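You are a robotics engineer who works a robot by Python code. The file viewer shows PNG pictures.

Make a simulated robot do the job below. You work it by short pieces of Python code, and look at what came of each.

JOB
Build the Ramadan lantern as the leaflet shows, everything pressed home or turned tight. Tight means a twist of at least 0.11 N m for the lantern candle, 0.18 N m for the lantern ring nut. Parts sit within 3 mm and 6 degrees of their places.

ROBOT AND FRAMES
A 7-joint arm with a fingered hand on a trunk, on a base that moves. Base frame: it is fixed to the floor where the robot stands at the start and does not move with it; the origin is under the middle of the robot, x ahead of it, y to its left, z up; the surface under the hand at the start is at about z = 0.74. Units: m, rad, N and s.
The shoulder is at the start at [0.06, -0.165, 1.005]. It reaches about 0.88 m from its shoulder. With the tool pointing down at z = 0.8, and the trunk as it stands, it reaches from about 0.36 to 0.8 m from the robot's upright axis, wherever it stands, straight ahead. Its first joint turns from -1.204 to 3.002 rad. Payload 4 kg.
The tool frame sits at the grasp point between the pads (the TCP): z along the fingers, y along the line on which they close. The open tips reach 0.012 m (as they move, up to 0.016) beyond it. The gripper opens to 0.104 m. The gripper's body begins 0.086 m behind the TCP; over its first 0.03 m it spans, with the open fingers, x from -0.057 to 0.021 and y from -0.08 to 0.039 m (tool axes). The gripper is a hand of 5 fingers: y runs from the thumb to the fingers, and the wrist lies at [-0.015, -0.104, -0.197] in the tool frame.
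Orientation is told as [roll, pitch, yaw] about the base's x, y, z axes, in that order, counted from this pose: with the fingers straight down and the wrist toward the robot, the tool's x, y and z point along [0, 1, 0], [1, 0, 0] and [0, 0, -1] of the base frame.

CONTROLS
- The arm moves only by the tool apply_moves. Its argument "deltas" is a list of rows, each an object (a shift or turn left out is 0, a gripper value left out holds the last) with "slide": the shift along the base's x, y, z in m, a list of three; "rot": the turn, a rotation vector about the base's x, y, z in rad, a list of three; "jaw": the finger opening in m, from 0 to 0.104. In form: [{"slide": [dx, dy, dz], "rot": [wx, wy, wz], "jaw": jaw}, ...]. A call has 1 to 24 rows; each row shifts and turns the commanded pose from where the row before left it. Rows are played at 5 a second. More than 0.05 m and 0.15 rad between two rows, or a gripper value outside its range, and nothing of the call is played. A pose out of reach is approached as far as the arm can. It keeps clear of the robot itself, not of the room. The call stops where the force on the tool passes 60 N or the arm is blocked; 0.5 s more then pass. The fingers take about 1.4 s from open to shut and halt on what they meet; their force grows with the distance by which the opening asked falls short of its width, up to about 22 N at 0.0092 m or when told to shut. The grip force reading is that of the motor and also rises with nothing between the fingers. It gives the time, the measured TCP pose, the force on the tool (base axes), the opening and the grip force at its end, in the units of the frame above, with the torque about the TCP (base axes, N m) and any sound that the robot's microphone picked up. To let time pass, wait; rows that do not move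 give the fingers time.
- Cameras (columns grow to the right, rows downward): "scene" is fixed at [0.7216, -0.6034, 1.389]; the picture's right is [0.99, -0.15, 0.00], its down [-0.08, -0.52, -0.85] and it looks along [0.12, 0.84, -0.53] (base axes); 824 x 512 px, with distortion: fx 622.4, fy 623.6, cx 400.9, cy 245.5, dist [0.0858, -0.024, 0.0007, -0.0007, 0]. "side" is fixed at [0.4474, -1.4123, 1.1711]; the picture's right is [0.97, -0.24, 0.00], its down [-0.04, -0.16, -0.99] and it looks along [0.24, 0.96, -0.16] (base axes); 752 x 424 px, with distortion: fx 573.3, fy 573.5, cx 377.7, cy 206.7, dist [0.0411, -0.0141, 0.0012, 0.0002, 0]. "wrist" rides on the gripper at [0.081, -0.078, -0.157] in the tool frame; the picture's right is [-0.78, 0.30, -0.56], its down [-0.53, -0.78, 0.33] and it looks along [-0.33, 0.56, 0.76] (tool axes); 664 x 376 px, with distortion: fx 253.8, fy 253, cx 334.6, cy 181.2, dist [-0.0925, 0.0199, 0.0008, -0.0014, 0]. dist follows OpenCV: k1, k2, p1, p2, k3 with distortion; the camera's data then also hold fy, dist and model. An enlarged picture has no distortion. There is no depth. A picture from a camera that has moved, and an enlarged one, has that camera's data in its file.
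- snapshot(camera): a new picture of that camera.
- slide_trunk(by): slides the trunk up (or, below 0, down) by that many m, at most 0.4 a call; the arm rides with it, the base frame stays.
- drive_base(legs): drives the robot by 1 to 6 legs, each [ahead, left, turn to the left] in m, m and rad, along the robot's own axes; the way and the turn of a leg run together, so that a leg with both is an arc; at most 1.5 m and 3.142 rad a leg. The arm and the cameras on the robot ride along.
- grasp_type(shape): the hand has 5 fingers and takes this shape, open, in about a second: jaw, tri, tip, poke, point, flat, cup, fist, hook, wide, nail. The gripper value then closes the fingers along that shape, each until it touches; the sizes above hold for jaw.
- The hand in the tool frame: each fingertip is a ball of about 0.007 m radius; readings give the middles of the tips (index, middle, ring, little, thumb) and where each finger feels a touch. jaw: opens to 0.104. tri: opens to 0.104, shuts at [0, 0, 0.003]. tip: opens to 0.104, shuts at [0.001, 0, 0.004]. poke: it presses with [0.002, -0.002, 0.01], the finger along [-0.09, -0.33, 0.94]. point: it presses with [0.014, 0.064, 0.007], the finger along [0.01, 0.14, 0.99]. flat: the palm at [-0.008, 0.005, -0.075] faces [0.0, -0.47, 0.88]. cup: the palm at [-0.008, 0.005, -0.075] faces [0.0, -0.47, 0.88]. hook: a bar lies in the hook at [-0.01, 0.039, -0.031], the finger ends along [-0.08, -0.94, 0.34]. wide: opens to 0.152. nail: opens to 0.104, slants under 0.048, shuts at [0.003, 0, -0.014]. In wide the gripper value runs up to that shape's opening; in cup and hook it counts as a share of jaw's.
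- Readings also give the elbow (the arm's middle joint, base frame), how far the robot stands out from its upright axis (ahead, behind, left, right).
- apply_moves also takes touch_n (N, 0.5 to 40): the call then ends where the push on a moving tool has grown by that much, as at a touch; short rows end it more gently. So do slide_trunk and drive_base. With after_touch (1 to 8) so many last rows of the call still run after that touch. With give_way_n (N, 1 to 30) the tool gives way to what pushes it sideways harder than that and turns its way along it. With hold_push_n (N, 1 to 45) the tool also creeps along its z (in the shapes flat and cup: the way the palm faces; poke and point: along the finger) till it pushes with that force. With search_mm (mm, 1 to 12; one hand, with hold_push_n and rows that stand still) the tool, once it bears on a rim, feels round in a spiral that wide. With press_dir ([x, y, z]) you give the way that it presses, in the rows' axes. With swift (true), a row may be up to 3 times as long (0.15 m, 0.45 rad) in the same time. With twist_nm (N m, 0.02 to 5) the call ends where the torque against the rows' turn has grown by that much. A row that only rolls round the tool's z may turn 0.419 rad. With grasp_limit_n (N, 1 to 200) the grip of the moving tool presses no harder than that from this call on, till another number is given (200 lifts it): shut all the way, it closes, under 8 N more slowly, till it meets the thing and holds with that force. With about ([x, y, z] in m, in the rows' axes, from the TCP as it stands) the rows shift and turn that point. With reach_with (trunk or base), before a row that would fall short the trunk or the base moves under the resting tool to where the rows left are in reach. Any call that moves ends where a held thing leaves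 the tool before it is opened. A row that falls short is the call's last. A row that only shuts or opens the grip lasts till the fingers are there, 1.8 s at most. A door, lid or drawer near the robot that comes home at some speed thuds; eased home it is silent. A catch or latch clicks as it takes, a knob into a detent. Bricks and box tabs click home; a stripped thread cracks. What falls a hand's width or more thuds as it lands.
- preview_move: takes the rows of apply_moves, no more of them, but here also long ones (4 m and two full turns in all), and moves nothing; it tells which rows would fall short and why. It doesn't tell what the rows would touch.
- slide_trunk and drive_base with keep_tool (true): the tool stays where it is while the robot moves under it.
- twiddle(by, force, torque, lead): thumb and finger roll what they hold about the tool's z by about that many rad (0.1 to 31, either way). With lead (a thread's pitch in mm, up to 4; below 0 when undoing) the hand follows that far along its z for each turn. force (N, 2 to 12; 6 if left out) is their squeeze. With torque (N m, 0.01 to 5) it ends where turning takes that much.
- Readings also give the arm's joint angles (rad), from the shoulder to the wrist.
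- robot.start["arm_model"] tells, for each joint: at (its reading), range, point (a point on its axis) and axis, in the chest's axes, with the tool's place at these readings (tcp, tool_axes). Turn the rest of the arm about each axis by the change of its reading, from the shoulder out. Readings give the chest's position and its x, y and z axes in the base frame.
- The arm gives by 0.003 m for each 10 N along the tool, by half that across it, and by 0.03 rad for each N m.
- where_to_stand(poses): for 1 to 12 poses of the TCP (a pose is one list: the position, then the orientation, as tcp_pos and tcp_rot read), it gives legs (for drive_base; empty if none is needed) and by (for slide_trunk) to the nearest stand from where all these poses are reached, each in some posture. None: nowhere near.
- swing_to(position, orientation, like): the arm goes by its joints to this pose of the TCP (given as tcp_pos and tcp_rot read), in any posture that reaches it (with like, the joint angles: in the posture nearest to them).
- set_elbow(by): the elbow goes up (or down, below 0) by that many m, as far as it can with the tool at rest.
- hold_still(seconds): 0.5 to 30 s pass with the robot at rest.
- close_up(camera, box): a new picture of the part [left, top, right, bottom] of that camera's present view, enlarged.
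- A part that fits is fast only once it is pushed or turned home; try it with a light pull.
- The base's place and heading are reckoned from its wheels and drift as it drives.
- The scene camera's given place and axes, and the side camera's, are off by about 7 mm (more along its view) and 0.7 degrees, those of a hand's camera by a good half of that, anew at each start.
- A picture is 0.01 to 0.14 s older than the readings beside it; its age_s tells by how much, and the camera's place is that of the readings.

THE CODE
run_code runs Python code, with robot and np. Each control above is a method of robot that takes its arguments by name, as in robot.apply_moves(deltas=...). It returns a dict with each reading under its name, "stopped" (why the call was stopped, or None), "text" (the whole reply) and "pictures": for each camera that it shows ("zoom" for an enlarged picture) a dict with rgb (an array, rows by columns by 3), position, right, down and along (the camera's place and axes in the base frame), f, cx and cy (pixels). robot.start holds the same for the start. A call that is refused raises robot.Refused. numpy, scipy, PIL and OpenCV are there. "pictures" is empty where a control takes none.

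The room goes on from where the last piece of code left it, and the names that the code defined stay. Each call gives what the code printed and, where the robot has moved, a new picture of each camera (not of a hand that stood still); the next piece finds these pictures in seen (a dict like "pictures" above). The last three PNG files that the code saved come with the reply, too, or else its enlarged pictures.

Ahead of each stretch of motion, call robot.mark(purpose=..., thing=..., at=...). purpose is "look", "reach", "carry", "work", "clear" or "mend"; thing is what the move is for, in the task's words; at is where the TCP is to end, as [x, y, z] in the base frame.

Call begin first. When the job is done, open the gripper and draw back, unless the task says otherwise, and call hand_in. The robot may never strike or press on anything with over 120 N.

Request:
begin()

```text
The code runs in /workdir/runs/start0.
time: 0.0
tcp_pos: [0.6257, -0.0314, 0.9768]
tcp_rot: [0.001, 0.003, -0.001]
contact_force: [0.3, -0.4, -0.2]
torque: [0.05, -0.04, 0.0]
finger_gap: 0.1037
finger_force: 0.0
shape: jaw
fingertips: [[0.0064, 0.0589, 0.0027], [-0.0108, 0.0591, 0.0038], [-0.0281, 0.0592, -0.0004], [-0.0435, 0.0575, -0.0194], [-0.0003, -0.0593, 0.0024]]
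joint angles: [1.494, 0.365, -0.922, 1.538, 0.866, -1.817, 0.855]
elbow: [0.3824, -0.27, 0.99]
trunk travel left (down, up): [-0.5, 0.41]
robot x, y, heading: [-0.0019, 0.0026, 0.002]
stands out: [0.701, 0.24, 0.24, 0.352]
chest position: [0.0028, -0.0011, 1.0054]
chest axes: [[1.0, 0.0, -0.0032], [0.0, 1.0, 0.0017], [0.0032, -0.0017, 1.0]]
at 0 s; pictures: scene, wrist, side
```

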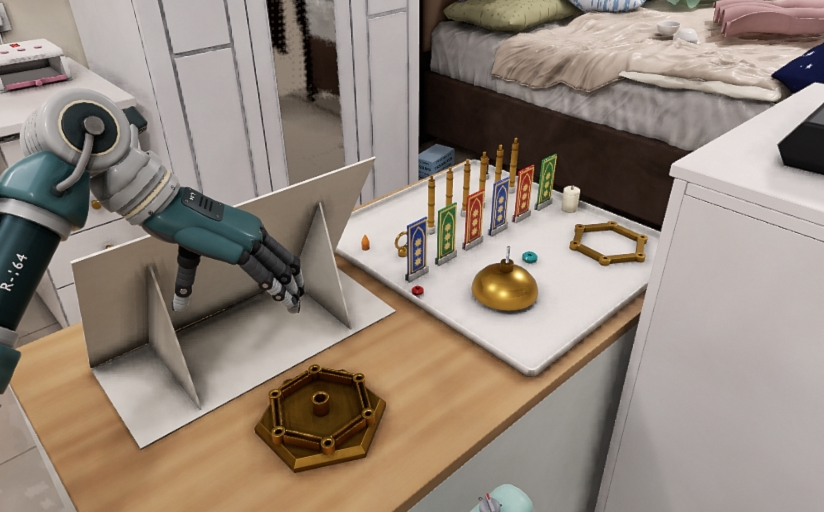

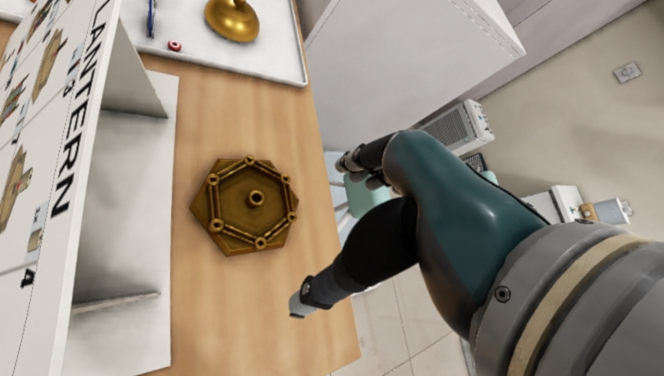

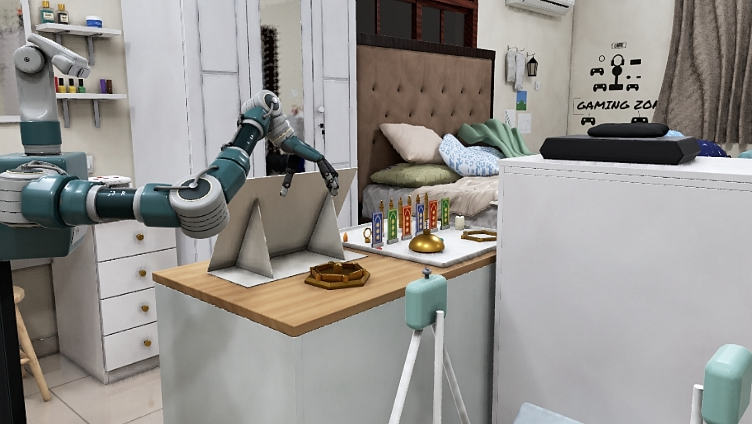

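```python
import pprint
print(robot.start.keys())
for k,v in robot.start.items():
    if k not in ('pictures','text'): print(k, v)
for c,p in robot.start['pictures'].items():
    print(c, {k:(v if k!='rgb' else v.shape) for k,v in p.items()})
from PIL import Image
r=robot.close_up(camera='scene', box=[330,120,670,330])
print(r['text'])
p=r['pictures']; print(p.keys())
z=p['zoom']; print({k:(v if k!='rgb' else v.shape) for k,v in z.items()})
Image.fromarray(z['rgb']).save('a.png')
r=robot.close_up(camera='scene', box=[230,350,410,480]); Image.fromarray(r['pictures']['zoom']['rgb']).save('b.png')
r=robot.close_up(camera='wrist', box=[0,0,200,376]); Image.fromarray(r['pictures']['zoom']['rgb']).save('c.png')
```

```text
dict_keys(['stopped', 'text', 'time', 'tcp_pos', 'tcp_rot', 'contact_force', 'torque', 'finger_gap', 'finger_force', 'shape', 'fingertips', 'joint angles', 'elbow', 'trunk travel left (down, up)', 'robot x, y, heading', 'stands out', 'chest position', 'chest axes', 'pictures', 'arm_model'])
stopped None
time 0.0
tcp_pos [0.6257, -0.0314, 0.9768]
tcp_rot [0.001, 0.003, -0.001]
contact_force [0.3, -0.4, -0.2]
torque [0.05, -0.04, 0.0]
finger_gap 0.1037
finger_force 0.0
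shape jaw
fingertips [[0.0064, 0.0589, 0.0027], [-0.0108, 0.0591, 0.0038], [-0.0281, 0.0592, -0.0004], [-0.0435, 0.0575, -0.0194], [-0.0003, -0.0593, 0.0024]]
joint angles [1.494, 0.365, -0.922, 1.538, 0.866, -1.817, 0.855]
elbow [0.3824, -0.27, 0.99]
trunk travel left (down, up) [-0.5, 0.41]
robot x, y, heading [-0.0019, 0.0026, 0.002]
stands out [0.701, 0.24, 0.24, 0.352]
chest position [0.0028, -0.0011, 1.0054]
chest axes [[1.0, 0.0, -0.0032], [0.0, 1.0, 0.0017], [0.0032, -0.0017, 1.0]]
arm_model {'at': [1.49383, 0.3646, -0.92223, 1.53729, 0.86638, -1.81741, 0.85521], 'range': [[-1.15192, 2.96706], [-0.40143, 2.56563], [-2.56563, 2.56563], [0.03491, 2.51327], [-2.86234, 2.86234], [-2.00713, 2.00713], [-3.00197, 3.00197]], 'point': [[0.0568, -0.0933, 0.0003], [0.0568, -0.1633, 0.0004], [0.1518, -0.1997, -0.0066], [0.3801, -0.2696, -0.0112], [0.4353, -0.2022, 0.0462], [0.5134, -0.0426, 0.1718], [0.5467, -0.0428, 0.1281]], 'axis': [[0.0, -1.0, 0.0017], [-0.0737, -0.0017, -0.9973], [0.9317, -0.3566, -0.0683], [-0.156, -0.563, 0.8116], [0.3589, 0.7332, 0.5776], [0.6002, -0.6552, 0.4587], [0.6055, -0.0024, -0.7958]], 'slides': [False, False, False, False, False, False, False], 'tcp': [0.6188, -0.0282, -0.025], 'tool_axes': [[0.0006, 1.0, -0.0026], [1.0, -0.0005, 0.0047], [0.0047, -0.0026, -1.0]]}
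scene {'position': array([ 0.7216, -0.6034,  1.389 ]), 'right': array([ 0.9892, -0.1463,  0.    ]), 'down': array([-0.0771, -0.5215, -0.8498]), 'along': array([ 0.1243,  0.8406, -0.5271]), 'f': 622.4, 'cx': 400.9, 'cy': 245.5, 'fy': 623.6, 'dist': array([ 0.0858, -0.024 ,  0.0007, -0.0007,  0.    ]), 'model': 'radial', 'age_s': 0.026, 'rgb': (512, 824, 3)}
wrist {'position': array([0.5471, 0.0493, 1.1327]), 'right': array([ 0.2973, -0.7766,  0.5553]), 'down': array([-0.7777, -0.5344, -0.3311]), 'along': array([ 0.554 , -0.3335, -0.7629]), 'f': 253.8, 'cx': 334.6, 'cy': 181.2, 'fy': 253.0, 'dist': array([-0.0925,  0.0199,  0.0008, -0.0014,  0.    ]), 'model': 'radial', 'age_s': 0.021, 'rgb': (376, 664, 3)}
side {'position': array([ 0.4474, -1.4123,  1.1711]), 'right': array([ 0.9699, -0.2434,  0.    ]), 'down': array([-0.04  , -0.1594, -0.9864]), 'along': array([ 0.2401,  0.9567, -0.1643]), 'f': 573.3, 'cx': 377.7, 'cy': 206.7, 'fy': 573.5, 'dist': array([ 0.0411, -0.0141,  0.0012,  0.0002,  0.    ]), 'model': 'radial', 'age_s': 0.028, 'rgb': (424, 752, 3)}
2.45 times; it has an f, cx and cy of its own
dict_keys(['zoom'])
{'position': array([ 0.7216, -0.6034,  1.389 ]), 'right': array([ 0.9892, -0.1463,  0.    ]), 'down': array([-0.0771, -0.5215, -0.8498]), 'along': array([ 0.1243,  0.8406, -0.5271]), 'f': 1523.4, 'cx': 173.7, 'cy': 305.2, 'age_s': 0.026, 'rgb': (511, 824, 3)}
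at 0 s; pictures: a.png, b.png, c.png
```

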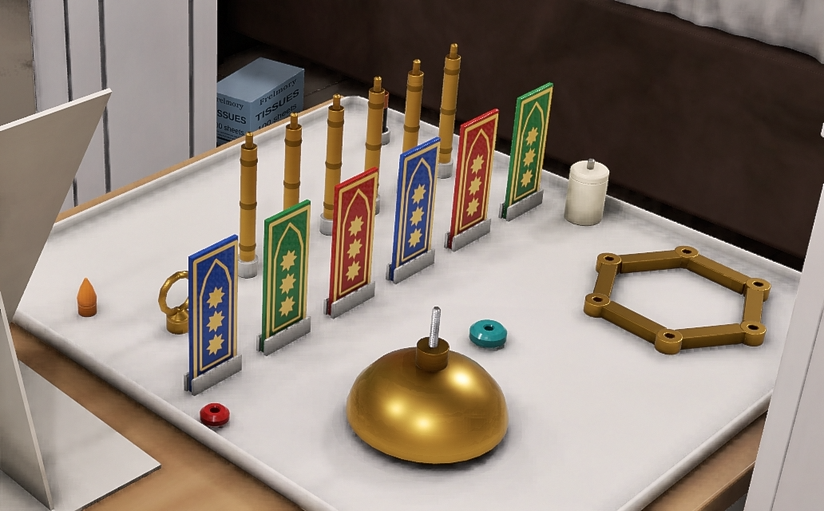

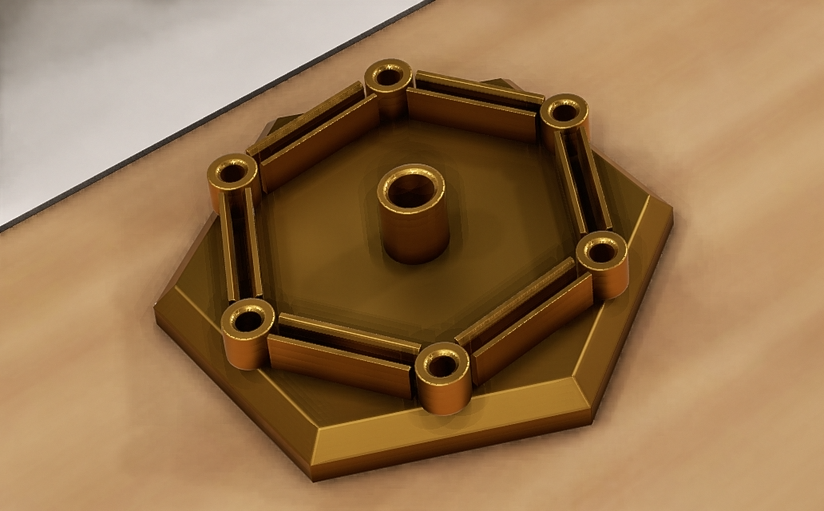

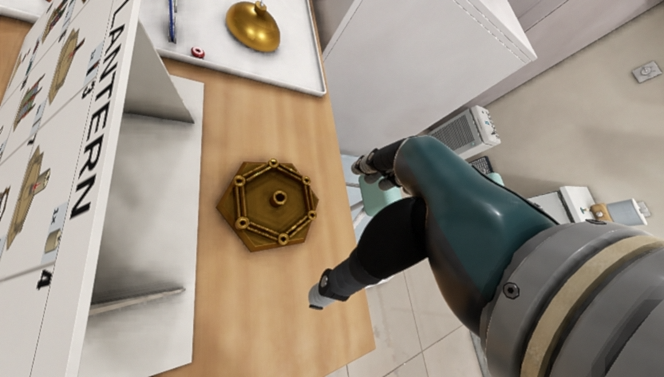

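```python
import cv2, numpy as np
from PIL import Image, ImageDraw
from scipy.spatial.transform import Rotation as Rot
np.set_printoptions(precision=4, suppress=True, linewidth=160)
def camR(p): return np.array([p['right'],p['down'],p['along']],float)
def camK(p): return np.array([[p['f'],0,p['cx']],[0,p.get('fy',p['f']),p['cy']],[0,0,1]],float)
def camD(p): return np.array(p.get('dist',np.zeros(5)),float)
def ray(p,uv):
    n=cv2.undistortPointsIter(np.array([[uv]],float),camK(p),camD(p),None,None,(cv2.TERM_CRITERIA_COUNT|cv2.TERM_CRITERIA_EPS,50,1e-9))[0,0]
    d=camR(p).T@np.array([n[0],n[1],1.]); return np.array(p['position'],float), d/np.linalg.norm(d)
def onz(p,uv,z):
    o,d=ray(p,uv); return o+d*(z-o[2])/d[2]
def proj(p,X):
    X=np.atleast_2d(np.array(X,float)); Xc=(X-np.array(p['position']))@camR(p).T
    uv,_=cv2.projectPoints(Xc,np.zeros(3),np.zeros(3),camK(p),camD(p)); return uv[:,0].squeeze()
def tri(*obs):
    A=np.zeros((3,3));b=np.zeros(3);rs=[]
    for p,uv in obs:
        o,d=ray(p,uv);M=np.eye(3)-np.outer(d,d);A+=M;b+=M@o;rs.append((o,M))
    X=np.linalg.solve(A,b); return X,[round(float(np.linalg.norm(M@(X-o))),4) for o,M in rs]
def zoom(cam,box,name=None):
    z=robot.close_up(camera=cam,box=[int(b) for b in box])['pictures']['zoom']
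    if name: Image.fromarray(z['rgb']).save(name)
    return z
S0=robot.start['pictures']['scene'];W0=robot.start['pictures']['wrist'];D0=robot.start['pictures']['side']
print('base socket top',tri((S0,(320.5,397)),(W0,(256,198))))
print('leaflet top corners',tri((S0,(374,158)),(D0,(357,168))))
for n,uv in dict(foot1=(141,447),foot2=(395,311),foot3=(92,369),tablec=(398,511),trayc=(533,376),tray2=(336,250),tray3=(471,160),base=(320,420)).items():
    print(n,onz(S0,uv,0.74))
print(tri((S0,(72,261)),(D0,(226,181))))
zs1=zoom('side',[330,180,510,290],'a.png')
zs2=zoom('side',[190,140,380,300],'b.png')
zs3=zoom('scene',[410,125,550,225],'c.png')
```

```text
base socket top (array([0.701 , 0.0038, 0.7806]), [0.0035, 0.0035])
leaflet top corners (array([0.8076, 0.271 , 1.0019]), [0.002, 0.002])
foot1 [ 0.4736 -0.0033  0.74  ]
foot2 [0.8341 0.2257 0.74  ]
foot3 [0.3738 0.1574 0.74  ]
tablec [ 0.7859 -0.1461  0.74  ]
trayc [1.0138 0.0436 0.74  ]
tray2 [0.7468 0.4337 0.74  ]
tray3 [1.1102 0.8112 0.74  ]
base [0.7007 0.0047 0.74  ]
(array([0.4328, 0.0553, 0.9948]), [0.0073, 0.0073])
at 0 s; pictures: a.png, b.png, c.png
```

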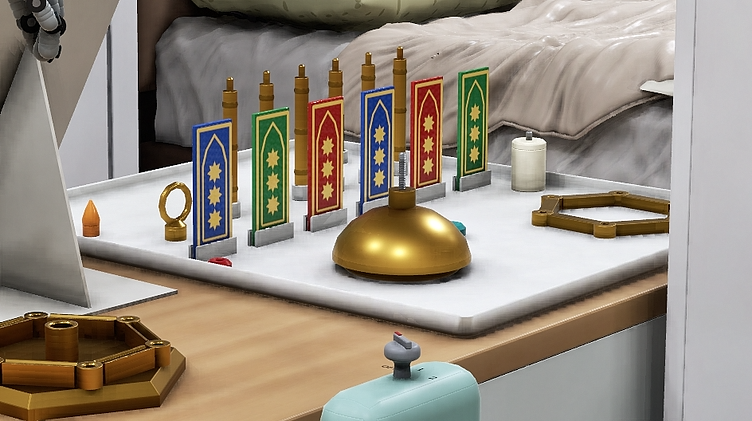

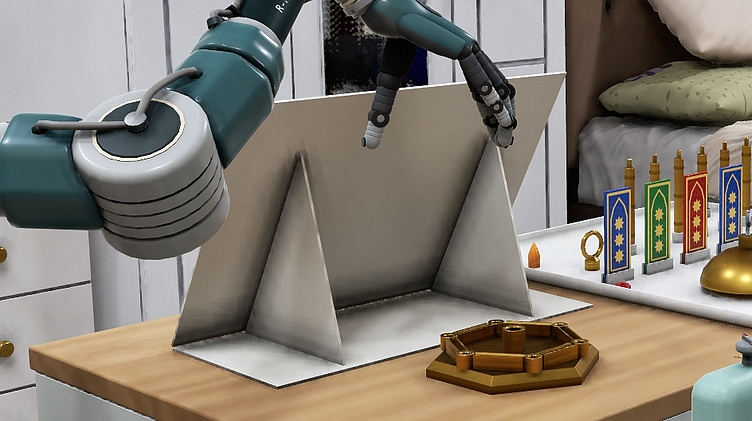

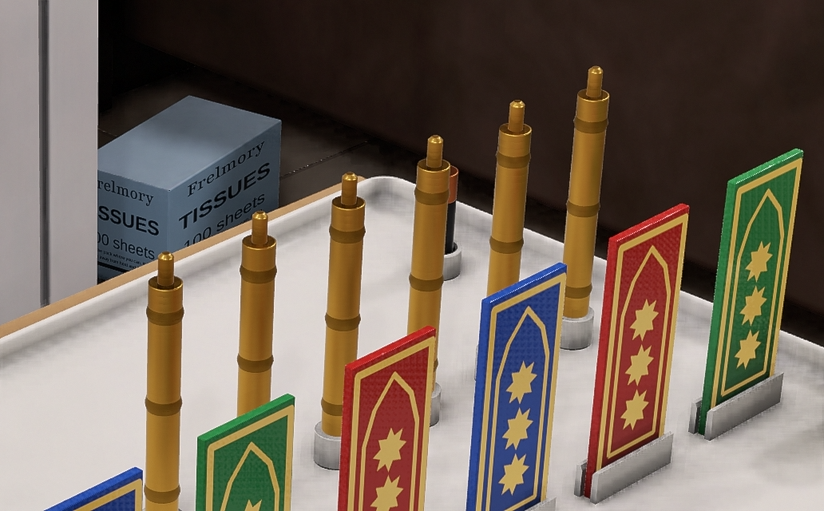

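```python
def show(n,*o):
    X,e=tri(*o); print(n,X,e); return X
print('table side near corner',onz(D0,(295,328),0.74),' left corner',onz(D0,(152,273),0.74), onz(S0,(2,354),0.74), onz(S0,(70,505),0.74))
print('table +v edge',onz(S0,(340,214),0.74),onz(S0,(468,160),0.74),'  -v edge',onz(S0,(398,511),0.74),onz(S0,(640,318),0.74))
show('dresser corner',(S0,(673,166)),(D0,(498,161)))
show('mint',(S0,(490,498)),(D0,(427,271)))
zA=zoom('scene',[330,120,670,330])
for n,a,b in [('flame',(87,279),(91,200)),('ring top',(178,272),(176,184)),('dome rod',(437,308),(402,153)),('candle',(591,160),(529,132)),('post1',(249,132),(230,78)),('post2',(294,113),(266,71)),('post3',(337,95),(301,65)),('post4',(378,77),(336,59)),('post5',(417,60),(368,53)),('post6',(454,44),(400,47)),('red',(214,409),(220,259)),('blue l',(189,256),(193,126)),('blue r',(237,235),(231,120)),('green6 r',(553,83),(488,67))]:
    show(n,(zA,a),(zs1,b))
for n,uv in dict(floor_dresserL=(108,384),floor_dresserL2=(160,365),floor_dresserL0=(60,362),stool=(47,400),tablefoot=(160,424)).items():
    print(n,onz(D0,uv,0))
print('L dresser top',onz(S0,(135,97),0.9),onz(S0,(135,97),1.0),onz(S0,(135,97),1.1))
print('wardrobe foot',onz(S0,(418,183),0), 'tissue', onz(S0,(432,175),0))
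zoom('side',[0,120,260,424],'a.png');zoom('scene',[0,0,412,256],'b.png');zoom('scene',[412,0,824,256],'c.png')
```

```text
table side near corner [ 0.5542 -0.3026  0.74  ]  left corner [0.2238 0.1941 0.74  ] [0.235  0.2137 0.74  ] [ 0.4114 -0.0762  0.74  ]
table +v edge [0.7638 0.5777 0.74  ] [1.1028 0.8124 0.74  ]   -v edge [ 0.7859 -0.1461  0.74  ] [1.2317 0.1502 0.74  ]
dresser corner [1.1944 0.1156 1.0298] [0.0043, 0.0043]
mint [ 0.8757 -0.1897  0.8049] [0.0033, 0.0033]
flame [0.8024 0.4328 0.7713] [0.003, 0.003]
ring top [0.8715 0.4043 0.788 ] [0.0025, 0.0025]
dome rod [1.025  0.2465 0.838 ] [0.0043, 0.0043]
candle [1.2498 0.524  0.7975] [0.0052, 0.0052]
post1 [0.9398 0.4808 0.8669] [0.0028, 0.0028]
post2 [0.9821 0.5097 0.8675] [0.0034, 0.0034]
post3 [1.0249 0.5402 0.8672] [0.0038, 0.0038]
post4 [1.0689 0.572  0.867 ] [0.0036, 0.0036]
post5 [1.1116 0.6029 0.8671] [0.0042, 0.0042]
post6 [1.1543 0.6319 0.8677] [0.0041, 0.0041]
red [0.877  0.2695 0.7526] [0.0028, 0.0028]
blue l [0.8652 0.313  0.8551] [0.0029, 0.0029]
blue r [0.9043 0.3395 0.854 ] [0.0029, 0.0029]
green6 r [1.2206 0.5599 0.8563] [0.0052, 0.0052]
floor_dresserL [-0.114  1.158  0.   ]
floor_dresserL2 [0.0804 1.2992 0.    ]
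floor_dresserL0 [-0.377   1.4575  0.    ]
stool [-0.3253  1.0727  0.    ]
tablefoot [0.142  0.7571 0.    ]
L dresser top [0.316  0.9216 0.9   ] [0.3989 0.6097 1.    ] [0.4819 0.2979 1.1   ]
wardrobe foot [1.2219 2.1898 0.    ] tissue [1.3092 2.2711 0.    ]
at 0 s; pictures: a.png, b.png, c.png
```

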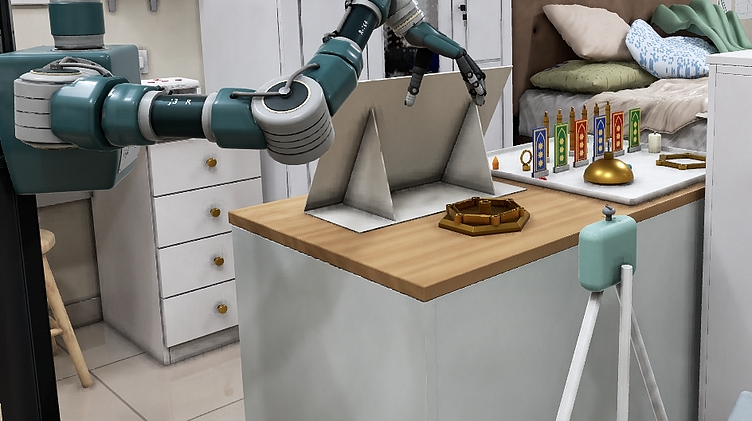

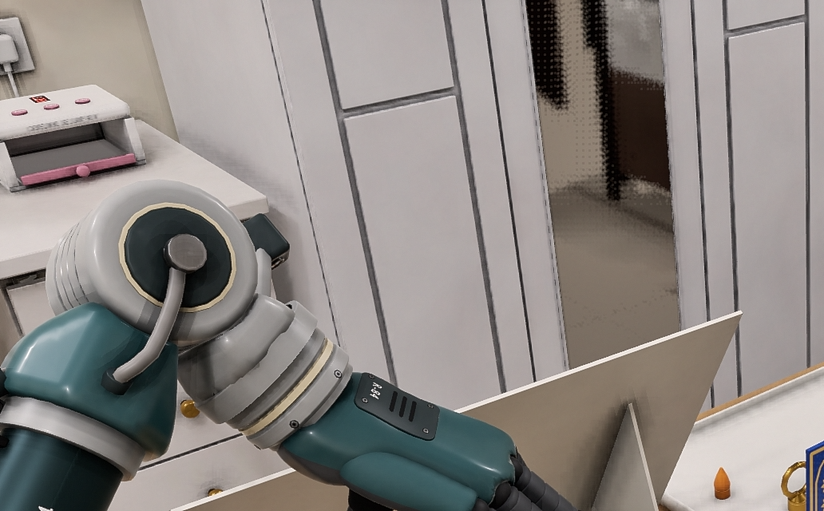

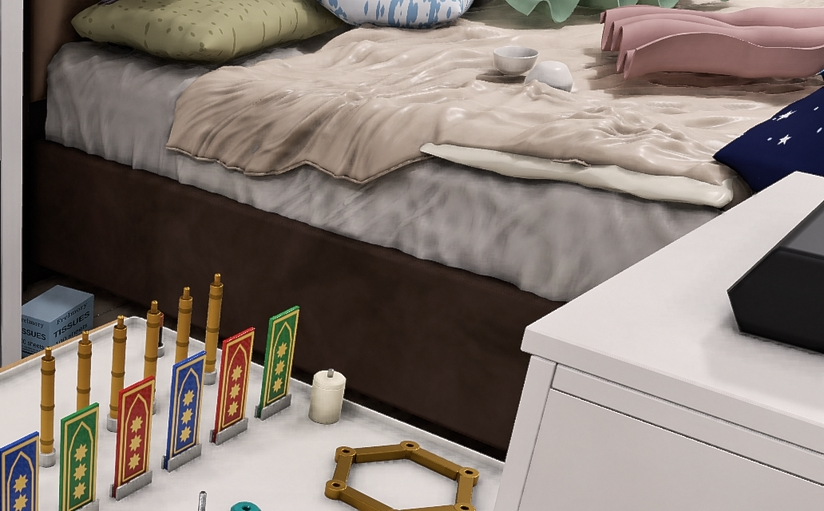

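```python
AM=robot.start['arm_model']
Q0=np.array(AM['at']);QR=np.array(AM['range']);PT=np.array(AM['point']);AX=np.array(AM['axis']);AX/=np.linalg.norm(AX,axis=1)[:,None]
T0p=np.array(AM['tcp']);T0R=np.array(AM['tool_axes']).T
u_,s_,vt_=np.linalg.svd(T0R);T0R=u_@vt_
def rv(w): return Rot.from_rotvec(w).as_matrix()
def fk(q):
    R=np.eye(3);t=np.zeros(3);pts=[];axs=[]
    for i in range(7):
        p=R@PT[i]+t;a=R@AX[i];pts.append(p);axs.append(a)
        Ri=rv(a*(q[i]-Q0[i]));R=Ri@R;t=Ri@(t-p)+p
    return R@T0p+t,R@T0R,np.array(pts),np.array(axs)
RD=np.array([[0,1,0],[1,0,0],[0,0,-1.]]).T
def Rz(a): return rv(np.array([0,0,a]))
def rpy2R(r): return Rot.from_euler('xyz',r).as_matrix()@RD
def R2rpy(R): return Rot.from_matrix(R@RD.T).as_euler('xyz')
def ik(p,R,q=None,it=60,qn=None):
    q=(Q0 if q is None else q).copy()
    for k in range(it):
        pp,RR,pts,axs=fk(q)
        e=np.r_[p-pp,Rot.from_matrix(R@RR.T).as_rotvec()*0.3]
        if np.linalg.norm(e)<2e-5: break
        J=np.vstack([np.cross(axs,pp-pts).T,axs.T*0.3])
        dq=J.T@np.linalg.solve(J@J.T+1e-4*np.eye(6),e)
        dq*=min(1,0.3/np.abs(dq).max())
        q=np.clip(q+dq,QR[:,0],QR[:,1])
    return q,np.linalg.norm(e)
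A_=onz(D0,(295,328),0.74);B_=onz(D0,(152,273),0.74)
TH=np.radians(34.2);U=np.array([np.cos(TH),np.sin(TH),0]);V=np.array([-np.sin(TH),np.cos(TH),0])
def uv(X): X=np.array(X);return np.array([X@U,X@V,X[...,2]]).T
def xy(u,v,z=0): return U*u+V*v+np.array([0,0,z])
for n,X in dict(A=A_,B=B_,e1=onz(S0,(340,214),0.74),e2=onz(S0,(468,160),0.74),lt1=onz(S0,(72,261),1.0),lt2=onz(S0,(374,158),1.0),lf=onz(S0,(92,369),0.74),lf1=onz(S0,(141,447),0.74),lf2=onz(S0,(395,311),0.74),hexring=onz(S0,(608,242),0.755),bat=onz(zA,(383,140),0.745),teal=onz(zA,(488,330),0.755)).items(): print(n,X,uv(X))
zB=zoom('scene',[230,350,410,480])
socks=[(388,76),(565,108),(601,248),(442,363),(248,319),(232,171)]
SK=np.array([onz(zB,s,0.772) for s in socks]);print(uv(SK),uv(SK.mean(0)));print(np.degrees(np.arctan2(*(uv(SK)-uv(SK.mean(0)))[:,1::-1].T)),np.linalg.norm(SK-SK.mean(0),axis=1))
def pose(u,v,z,psi): return list(xy(u,v,z))+[0,0,float(np.radians(psi)+TH)]
P=[pose(0.583,-0.39,0.80,-135),pose(0.55,-0.44,0.87,-135),pose(1.33,-0.27,0.79,-60),pose(1.27,-0.41,0.76,-60),pose(0.907,-0.09,0.76,-90),pose(1.3,-0.22,0.85,-90),pose(0.583,-0.39,1.0,-135)]
print(robot.where_to_stand(poses=P)['text'])
print(robot.preview_move(deltas=[{'slide':[0,0.1,0.1]}]))
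```

```text
A [ 0.5542 -0.3026  0.74  ] [ 0.2882 -0.5618  0.74  ]
B [0.2238 0.1941 0.74  ] [0.2942 0.0347 0.74  ]
e1 [0.7638 0.5777 0.74  ] [0.9565 0.0485 0.74  ]
e2 [1.1028 0.8124 0.74  ] [1.3687 0.0521 0.74  ]
lt1 [0.4454 0.0385 1.    ] [ 0.39   -0.2185  1.    ]
lt2 [0.8097 0.2736 1.    ] [ 0.8235 -0.2288  1.    ]
lf [0.3738 0.1574 0.74  ] [ 0.3977 -0.0799  0.74  ]
lf1 [ 0.4736 -0.0033  0.74  ] [ 0.3898 -0.269   0.74  ]
lf2 [0.8341 0.2257 0.74  ] [ 0.8168 -0.2822  0.74  ]
hexring [1.2692 0.3619 0.755 ] [ 1.2532 -0.4141  0.755 ]
bat [1.1193 0.6952 0.745 ] [ 1.3165 -0.0541  0.745 ]
teal [1.105  0.3365 0.755 ] [ 1.1031 -0.3428  0.755 ]
[[ 0.6161 -0.3334  0.772 ]
 [ 0.6524 -0.3887  0.772 ]
 [ 0.6196 -0.4474  0.772 ]
 [ 0.5521 -0.4504  0.772 ]
 [ 0.5173 -0.3942  0.772 ]
 [ 0.5494 -0.3354  0.772 ]] [ 0.5845 -0.3916  0.772 ]
[  61.4702    2.404   -57.8531 -118.8156 -177.7555  122.0084] [0.0663 0.068  0.066  0.0671 0.0673 0.0663]
legs: [[0.6, 0.75, 0.0]]
by: 0.2
{'stopped': None, 'text': 'every row is in reach\nfingertips at the last pose, as now bent (base frame): [[0.682, 0.075, 1.074], [0.683, 0.058, 1.073], [0.683, 0.041, 1.077], [0.681, 0.026, 1.096], [0.565, 0.069, 1.075]]', 'every row is in reach': '', 'fingertips at the last pose, as now bent (base frame)': [[0.682, 0.075, 1.074], [0.683, 0.058, 1.073], [0.683, 0.041, 1.077], [0.681, 0.026, 1.096], [0.565, 0.069, 1.075]], 'pictures': {}}
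at 0 s; pictures: scene, wrist, side, 012_zoom.png
```

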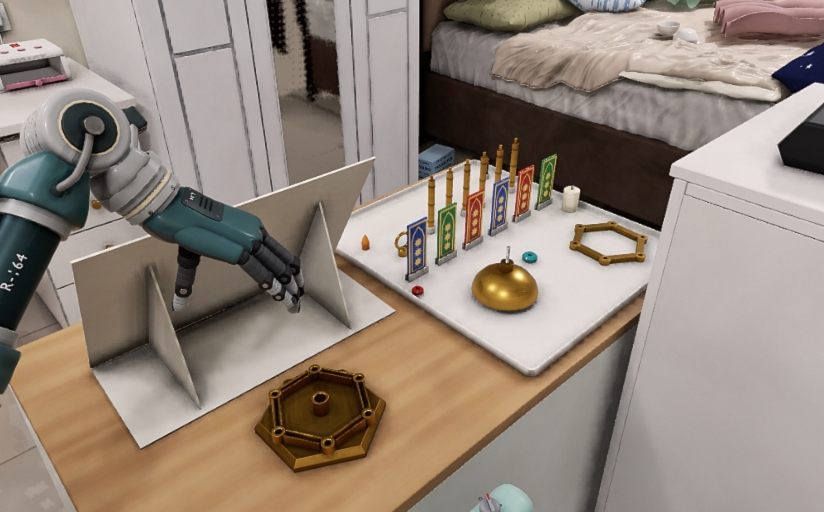

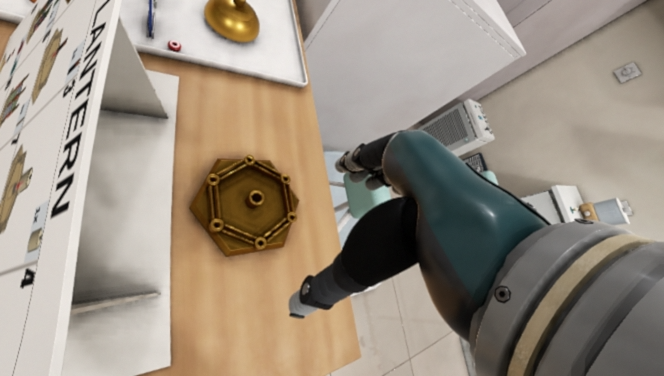

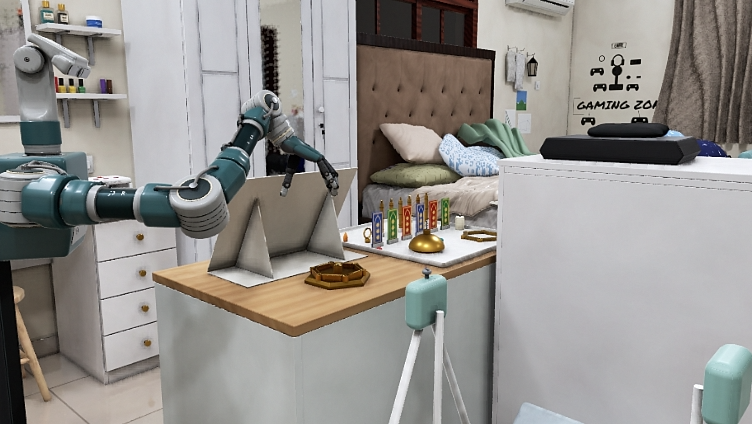

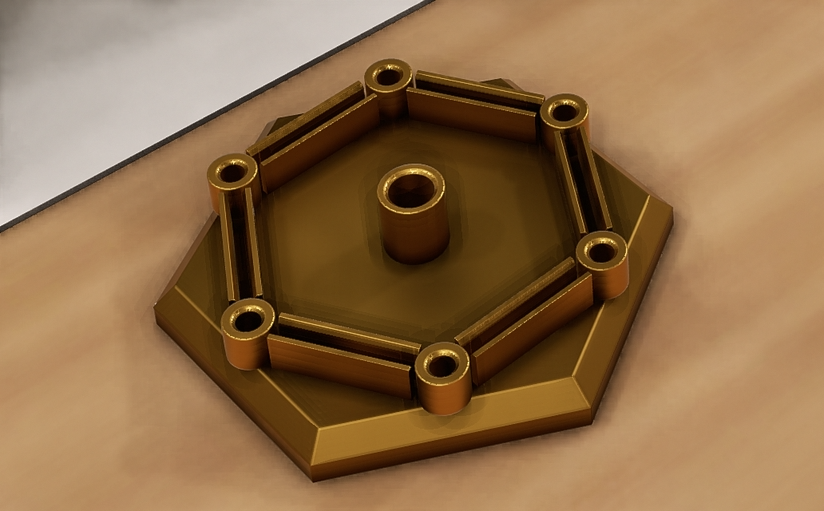

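```python
def toolR(psi): return Rz(np.radians(psi)+TH)@RD
SH=PT[1]
def swivel_solutions(p,R,n=10,seed=0):
    rng=np.random.default_rng(seed);out=[]
    for k in range(n):
        q=Q0+rng.normal(size=7)*np.array([.5,.5,.6,.3,1,.4,1]) if k else Q0
        q,e=ik(p,R,np.clip(q,QR[:,0],QR[:,1]),it=40)
        if e<1e-3: out.append(q)
    return out
def margin(q): return np.minimum(q-QR[:,0],QR[:,1]-q).min()
tasks={'candle_in':(0.585,-0.39,0.80,-140),'farpost':(0.55,-0.45,0.87,-130),'pan-88':(0.585,-0.45,0.86,-88),'pan-148':(0.535,-0.42,0.86,-148),'pan-208':(0.535,-0.36,0.86,-208),'pan-28':(0.535,-0.36,0.86,-28),'nut':(0.585,-0.39,1.0,-130),'candle':(1.33,-0.27,0.79,-60),'hex':(1.25,-0.36,0.76,-88),'flame':(0.907,-0.09,0.76,-90),'panel6':(1.3,-0.22,0.85,-90),'bat':(1.32,-0.05,0.79,-45),'post1':(1.05,-0.12,0.86,-90)}
for (ru,th,tz) in [(0.9,-34,0.2),(0.95,-50,0.2),(0.95,-70,0.2),(0.88,-50,0.15)]:
    C=xy(ru,0.31,1.005+tz);Rc=Rz(np.radians(th)+TH)
    print('stand',ru,th,tz,'shoulder',uv(C+Rc@SH))
    for n,(a,b,z,psi) in tasks.items():
        p=Rc.T@(xy(a,b,z)-C);R=Rc.T@toolR(psi)
        w=p+R@np.array([-0.015,-0.105,-0.197]);d=np.linalg.norm(w-SH)
        S=swivel_solutions(p,R,6) if d<0.665 else []
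        if S:
            q=max(S,key=margin);print('  ',n,round(d,3),round(margin(q),2),q.round(2),uv(C+Rc@fk(q)[2][3]).round(2))
        else: print('  ',n,round(d,3),'--')
```

```text
stand 0.9 -34 0.2 shoulder [0.8558 0.1429 1.2054]
   candle_in 0.538 0.77 [ 0.33  1.79 -1.53  1.36  1.1  -0.54  2.1 ] [ 0.65 -0.13  1.26]
   farpost 0.578 0.74 [-0.32  0.86  1.18  1.13  0.27 -1.27  0.58] [ 0.66 -0.05  1.01]
   pan-88 0.587 0.83 [-0.32  0.84  1.3   1.08  0.72 -1.18 -0.31] [ 0.66 -0.04  1.  ]
   pan-148 0.569 0.72 [ 0.38  1.85 -1.52  1.19  1.49 -0.6   1.73] [ 0.65 -0.12  1.27]
   pan-208 0.601 0.67 [ 0.63  1.72 -1.54  0.98  1.71 -1.33  2.31] [ 0.65 -0.13  1.23]
   pan-28 0.646 0.52 [-0.26  1.57 -1.84  0.56  1.19  1.42  0.97] [ 0.66 -0.13  1.19]
   nut 0.492 0.37 [ 1.17  2.19 -1.52  1.58  1.16 -1.04  1.3 ] [ 0.56 -0.    1.28]
   candle 0.569 0.98 [ 1.08  0.65 -1.4   1.19  0.62 -1.03  1.27] [ 0.96 -0.16  1.08]
   hex 0.601 0.93 [ 1.16  0.67 -1.63  0.98  0.75 -1.05  1.62] [ 0.96 -0.16  1.09]
   flame 0.282 0.13 [-0.69  1.26 -0.38  2.38 -0.07 -1.46  2.15] [ 0.63 -0.09  1.11]
   panel6 0.525 0.48 [ 1.26  0.64 -1.57  1.43  0.72 -1.53  1.87] [ 0.98 -0.16  1.12]
   bat 0.456 0.76 [ 1.15  0.6  -1.7   1.74  0.48 -1.25  1.63] [ 0.98 -0.15  1.09]
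   post1 0.281 0.13 [ 0.3   1.12 -0.77  2.39  0.36 -1.87  1.91] [ 0.74 -0.14  1.06]
stand 0.95 -50 0.2 shoulder [0.8614 0.1615 1.2054]
   candle_in 0.556 0.98 [ 0.47  1.59 -1.22  1.26  0.99 -0.79  1.76] [ 0.61 -0.07  1.2 ]
   farpost 0.597 0.97 [ 1.01  1.58 -1.55  1.01  1.23 -0.74  1.15] [ 0.61 -0.07  1.2 ]
   pan-88 0.605 0.91 [-0.07  1.03  0.68  0.95  0.94 -1.04 -0.24] [ 0.64 -0.03  1.04]
   pan-148 0.588 0.97 [ 0.99  1.6  -1.56  1.07  1.14 -0.92  1.52] [ 0.61 -0.06  1.2 ]
   pan-208 0.62 0.48 [ 1.47  1.42 -2.09  0.83  1.45 -1.48  2.23] [ 0.65 -0.1   1.19]
   pan-28 0.663 --
   nut 0.511 0.69 [ 1.21  1.87 -1.37  1.49  1.09 -1.14  1.19] [0.56 0.01 1.24]
   candle 0.576 0.81 [ 1.2   0.41 -1.62  1.15  0.69 -0.96  1.26] [ 0.96 -0.14  1.09]
   hex 0.61 0.82 [ 1.17  0.41 -1.61  0.91  0.69 -1.05  1.52] [ 0.96 -0.14  1.08]
   flame 0.29 0.16 [-0.37  1.23 -0.62  2.36 -0.07 -1.38  1.91] [ 0.6  -0.02  1.08]
   panel6 0.53 0.48 [ 1.26  0.4  -1.58  1.4   0.67 -1.53  1.8 ] [ 0.97 -0.15  1.11]
   bat 0.457 0.76 [ 1.15  0.39 -1.73  1.73  0.45 -1.24  1.53] [ 0.96 -0.13  1.07]
   post1 0.289 0.15 [ 0.62  1.   -1.11  2.36  0.35 -1.83  1.82] [ 0.73 -0.11  1.05]
stand 0.95 -70 0.2 shoulder [0.816  0.2008 1.2054]
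   candle_in 0.575 0.97 [ 0.99  1.15 -1.38  1.15  0.79 -1.04  1.54] [ 0.58 -0.03  1.12]
   farpost 0.615 0.84 [ 0.9   1.04 -0.81  0.87  0.72 -1.05  0.93] [ 0.6  -0.04  1.1 ]
   pan-88 0.619 0.8 [ 1.32  1.15 -1.73  0.84  1.79 -0.57 -0.04] [ 0.58 -0.04  1.16]
   pan-148 0.606 0.88 [ 1.11  1.12 -1.32  0.94  0.85 -1.13  1.4 ] [ 0.59 -0.04  1.14]
   pan-208 0.641 0.38 [ 1.29  0.92 -1.61  0.62  1.14 -1.63  2.15] [ 0.65 -0.09  1.15]
   pan-28 0.665 --
   nut 0.53 0.75 [ 1.61  1.36 -1.65  1.4   0.99 -1.26  1.19] [0.54 0.   1.21]
   candle 0.632 0.27 [ 1.18 -0.13 -1.6   0.72  0.75 -0.86  0.99] [ 0.98 -0.07  1.08]
   hex 0.665 --
   flame 0.319 0.26 [ 0.19  0.97 -1.01  2.26 -0.01 -1.42  1.55] [0.58 0.06 1.01]
   panel6 0.587 0.32 [ 1.26 -0.08 -1.61  1.08  0.66 -1.42  1.64] [ 0.97 -0.08  1.1 ]
   bat 0.508 0.42 [ 0.94  0.02 -1.54  1.51  0.36 -1.25  1.16] [ 0.92 -0.05  1.01]
   post1 0.341 0.31 [ 1.21  0.63 -1.72  2.18  0.53 -1.69  1.94] [ 0.73 -0.11  1.1 ]
stand 0.88 -50 0.15 shoulder [0.7914 0.1615 1.1554]
   candle_in 0.517 0.95 [ 0.95  1.62 -1.49  1.47  0.92 -1.06  1.78] [ 0.53 -0.06  1.16]
   farpost 0.56 0.95 [ 1.11  1.62 -1.43  1.24  1.05 -1.    1.28] [ 0.53 -0.06  1.16]
   pan-88 0.563 0.89 [ 1.08  1.67 -1.48  1.22  1.57 -0.59  0.3 ] [ 0.52 -0.05  1.16]
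   pan-148 0.551 0.85 [ 0.57  1.64 -0.97  1.29  1.05 -1.15  1.62] [ 0.53 -0.06  1.17]
   pan-208 0.587 0.27 [ 1.55  1.47 -1.9   1.08  1.28 -1.74  2.37] [ 0.57 -0.1   1.15]
   pan-28 0.61 0.44 [ 1.88  1.77 -2.13  0.91  2.34 -1.18 -1.45] [ 0.5  -0.02  1.13]
   nut 0.487 0.69 [ 0.78  1.87 -0.9   1.6   1.15 -1.26  1.33] [ 0.51 -0.01  1.23]
   candle 0.611 0.61 [ 1.27  0.21 -1.55  0.9   0.78 -1.    1.12] [ 0.96 -0.12  1.06]
   hex 0.638 0.61 [ 1.25  0.21 -1.56  0.65  0.76 -1.08  1.39] [ 0.96 -0.12  1.05]
   flame 0.266 0.08 [ 0.1   1.12 -0.87  2.44  0.09 -1.66  1.82] [ 0.58 -0.05  1.  ]
   panel6 0.576 0.47 [ 1.35  0.2  -1.53  1.15  0.73 -1.54  1.69] [ 0.97 -0.12  1.08]
   bat 0.497 0.64 [ 1.12  0.24 -1.51  1.56  0.52 -1.33  1.33] [ 0.94 -0.11  1.01]
   post1 0.317 0.18 [ 1.29  0.84 -1.63  2.27  0.71 -1.83  2.09] [ 0.76 -0.17  1.09]
at 0 s; pictures: none, as the robot has not moved
```

```python
LF=np.array([xy(0.39,-0.222,1.0),xy(0.823,-0.228,1.0),xy(0.823,-0.085,0.745),xy(0.395,-0.08,0.745)])
def wcam_at(ru,rvv,th,tz):
    h=np.radians(th)+TH;R=Rz(h);p=dict(W0)
    p['position']=xy(ru,rvv,tz)+R@W0['position']
    for k in('right','down','along'):p[k]=R@W0[k]
    return p
for c in [(0.2,0.45,-52,0.22),(0.25,0.5,-52,0.22),(0.15,0.5,-52,0.22),(0.2,0.5,-60,0.22),(0.3,0.5,-60,0.22)]:
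    p=wcam_at(*c);print(c,uv(p['position']),proj(p,LF).round(0).tolist())
```

```text
(0.2, 0.45, -52, 0.22) [0.5757 0.0492 1.3527] [[379.0, 301.0], [279.0, 83.0], [184.0, 156.0], [257.0, 331.0]]
(0.25, 0.5, -52, 0.22) [0.6257 0.0992 1.3527] [[407.0, 309.0], [310.0, 103.0], [213.0, 169.0], [286.0, 337.0]]
(0.15, 0.5, -52, 0.22) [0.5257 0.0992 1.3527] [[384.0, 261.0], [290.0, 61.0], [198.0, 133.0], [268.0, 298.0]]
(0.2, 0.5, -60, 0.22) [0.5162 0.0508 1.3527] [[361.0, 245.0], [238.0, 41.0], [153.0, 131.0], [249.0, 294.0]]
(0.3, 0.5, -60, 0.22) [0.6162 0.0508 1.3527] [[389.0, 291.0], [265.0, 85.0], [175.0, 168.0], [273.0, 330.0]]
at 0 s; pictures: none, as the robot has not moved
```

```python
for c in [(0.0,0.38,-52,0.22),(0.05,0.40,-52,0.22),(0.1,0.40,-52,0.22),(0.1,0.42,-60,0.22),(0.15,0.42,-60,0.22),(0.1,0.38,-55,0.2),(0.15,0.38,-55,0.2)]:
    p=wcam_at(*c);n=V*0.88+np.array([0,0,0.47]);d=p['position']-LF.mean(0)
    print(c,uv(p['position']),proj(p,LF).round(0).tolist(),np.degrees(np.arccos(d@n/np.linalg.norm(d))).round())
```

```text
(0.0, 0.38, -52, 0.22) [ 0.3757 -0.0208  1.3527] [[297.0, 211.0], [204.0, -4.0], [123.0, 86.0], [187.0, 262.0]] 51.0
(0.05, 0.4, -52, 0.22) [ 0.4257 -0.0008  1.3527] [[320.0, 234.0], [224.0, 17.0], [139.0, 103.0], [206.0, 280.0]] 48.0
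(0.1, 0.4, -52, 0.22) [ 0.4757 -0.0008  1.3527] [[334.0, 263.0], [234.0, 39.0], [146.0, 122.0], [216.0, 302.0]] 46.0
(0.1, 0.42, -60, 0.22) [ 0.4162 -0.0292  1.3527] [[298.0, 220.0], [167.0, -3.0], [91.0, 102.0], [190.0, 278.0]] 51.0
(0.15, 0.42, -60, 0.22) [ 0.4662 -0.0292  1.3527] [[315.0, 247.0], [181.0, 20.0], [102.0, 122.0], [204.0, 299.0]] 49.0
(0.1, 0.38, -55, 0.2) [ 0.4542 -0.0399  1.3327] [[314.0, 254.0], [197.0, 13.0], [111.0, 112.0], [195.0, 301.0]] 51.0
(0.15, 0.38, -55, 0.2) [ 0.5042 -0.0399  1.3327] [[330.0, 284.0], [208.0, 37.0], [120.0, 132.0], [207.0, 324.0]] 49.0
at 0 s; pictures: none, as the robot has not moved
```

```python
LAST=robot.start
def rd(r,full=False):
    global LAST
    LAST=r
    if full: print(r['text'])
    else: print('t',r.get('time'),'uvz',uv(r['tcp_pos']),'rpy',r['tcp_rot'],'F',r['contact_force'],'T',r.get('torque'),'gap',r['finger_gap'],r['finger_force'],'stop:',r['stopped'])
    return r
def leg_to(ru,rvv,th):
    x,y,h=LAST['robot x, y, heading'];t=np.radians(th)+TH-h
    d=(Rz(h).T@(xy(ru,rvv)-np.array([x,y,0])))[:2]
    if abs(t)>1e-6:
        M=np.array([[np.sin(t)/t,-(1-np.cos(t))/t],[(1-np.cos(t))/t,np.sin(t)/t]]);d=np.linalg.solve(M,d)
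    return [float(d[0]),float(d[1]),float(t)]
robot.mark(purpose='reach',thing='tray of lantern parts, passing the leaflet',at=list(xy(0.07,0.41,1.197)+Rz(np.radians(-53)+TH)@np.array([0.626,-0.031,0])))
rd(robot.slide_trunk(by=0.22))
L=leg_to(0.07,0.41,-53);print(L)
r=rd(robot.drive_base(legs=[L]),True)
print(uv([*r['robot x, y, heading'][:2],0]))
```

```text
t 3.3 uvz [ 0.4992 -0.377   1.1947] rpy [0.003, 0.004, -0.001] F [0.0, 0.0, -0.5] T [0.01, 0.0, 0.03] gap 0.1037 0.1 stop: None
[-0.23045484103813424, 0.3447218444759572, -0.33012189937493386]
time: 6.3
tcp_pos: [0.4097, 0.1321, 1.1963]
tcp_rot: [0.001, 0.0, -0.346]
contact_force: [-0.6, 0.0, 0.4]
torque: [0.03, -0.01, 0.0]
finger_gap: 0.1038
finger_force: 0.2
shape: jaw
fingertips: [[0.0064, 0.0589, 0.0027], [-0.0108, 0.0591, 0.0038], [-0.0281, 0.0592, -0.0004], [-0.0435, 0.0575, -0.0194], [-0.0003, -0.0593, 0.0024]]
joint angles: [1.501, 0.363, -0.925, 1.534, 0.873, -1.819, 0.857]
elbow: [0.1002, -0.0094, 1.2146]
trunk travel left (down, up): [-0.718, 0.192]
robot x, y, heading: [-0.1667, 0.3735, -0.345]
stands out: [0.701, 0.24, 0.24, 0.352]
chest position: [-0.1643, 0.3704, 1.2227]
chest axes: [[0.941, -0.3383, -0.003], [0.3384, 0.941, 0.0015], [0.0023, -0.0024, 1.0]]
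[0.0721 0.4026 0.    ]
at 6 s; pictures: scene, wrist, side
```

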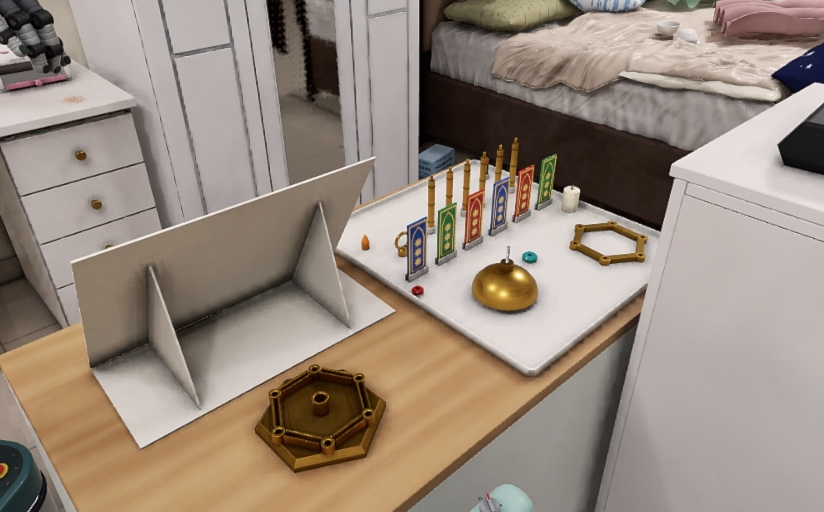

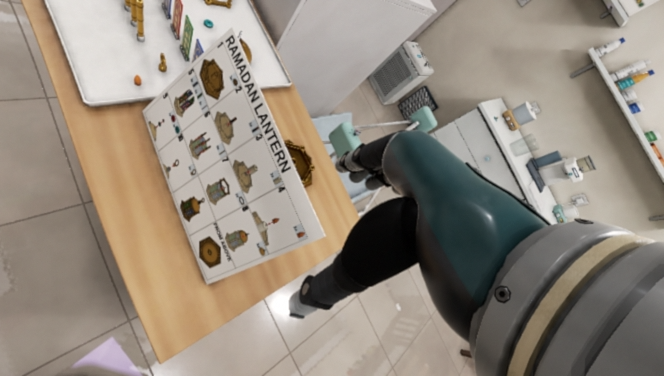

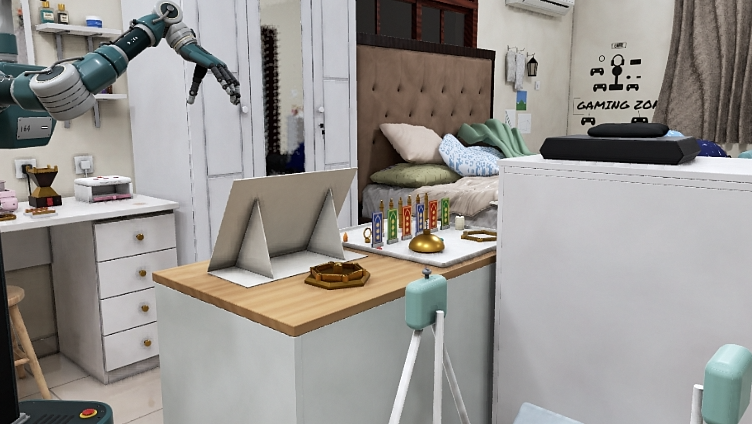

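```python
W1=seen['wrist'];S1=seen['scene'];D1=seen['side']
def tiles(cam,box,scale=6):
    w,h={'wrist':(664,376),'scene':(824,512),'side':(752,424)}[cam];tw,th=int(w/scale),int(h/scale)
    out=[]
    xs=np.arange(box[0],box[2],tw-14);ys=np.arange(box[1],box[3],th-12)
    for x in xs:
        for y in ys:
            x=min(x,w-tw);y=min(y,h-th)
            out.append(zoom(cam,[x,y,x+tw,y+th]))
    return out
def rectify(T,O,ex,ey,W,H):
    # picture of the plane O+ex*i+ey*j
    I,J=np.meshgrid(np.arange(W),np.arange(H));X=O+I[...,None]*ex+J[...,None]*ey
    out=np.zeros((H,W,3),np.uint8);best=np.zeros((H,W))-1e9
    for z in T:
        Xc=(X-z['position'])@camR(z).T;a=Xc[...,0]/Xc[...,2]*z['f']+z['cx'];b=Xc[...,1]/Xc[...,2]*z.get('fy',z['f'])+z['cy']
        h,w=z['rgb'].shape[:2];m=np.minimum(np.minimum(a,w-1-a),np.minimum(b,h-1-b))
        im=cv2.remap(z['rgb'],a.astype(np.float32),b.astype(np.float32),cv2.INTER_CUBIC)
        k=(m>best)&(m>0);out[k]=im[k];best[k]=m[k]
    return out
TL=tiles('wrist',[135,22,330,290]);print(len(TL))
c=[onz(W1,(232,29),1.0),onz(W1,(326,236),1.0),onz(W1,(207,283),0.745),onz(W1,(142,112),0.745)]
print(uv(np.array(c)))
ex=(c[1]-c[0]);ey=(c[3]+c[2]-c[0]-c[1])/2
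LEAF=rectify(TL,c[0]-0.02*ex-0.02*ey,ex*1.04/1800,ey*1.04/1250,1800,1250)
Image.fromarray(LEAF).save('a.png')
print('purple',uv(onz(W1,(112,338),0)),uv(onz(W1,(112,338),0.3)))
```

```text
18
[[ 0.7961 -0.2566  1.    ]
 [ 0.3826 -0.2388  1.    ]
 [ 0.3935 -0.0877  0.745 ]
 [ 0.8045 -0.1076  0.745 ]]
purple [0.336  0.1989 0.    ] [0.3573 0.1524 0.3   ]
at 6 s; pictures: a.png
```

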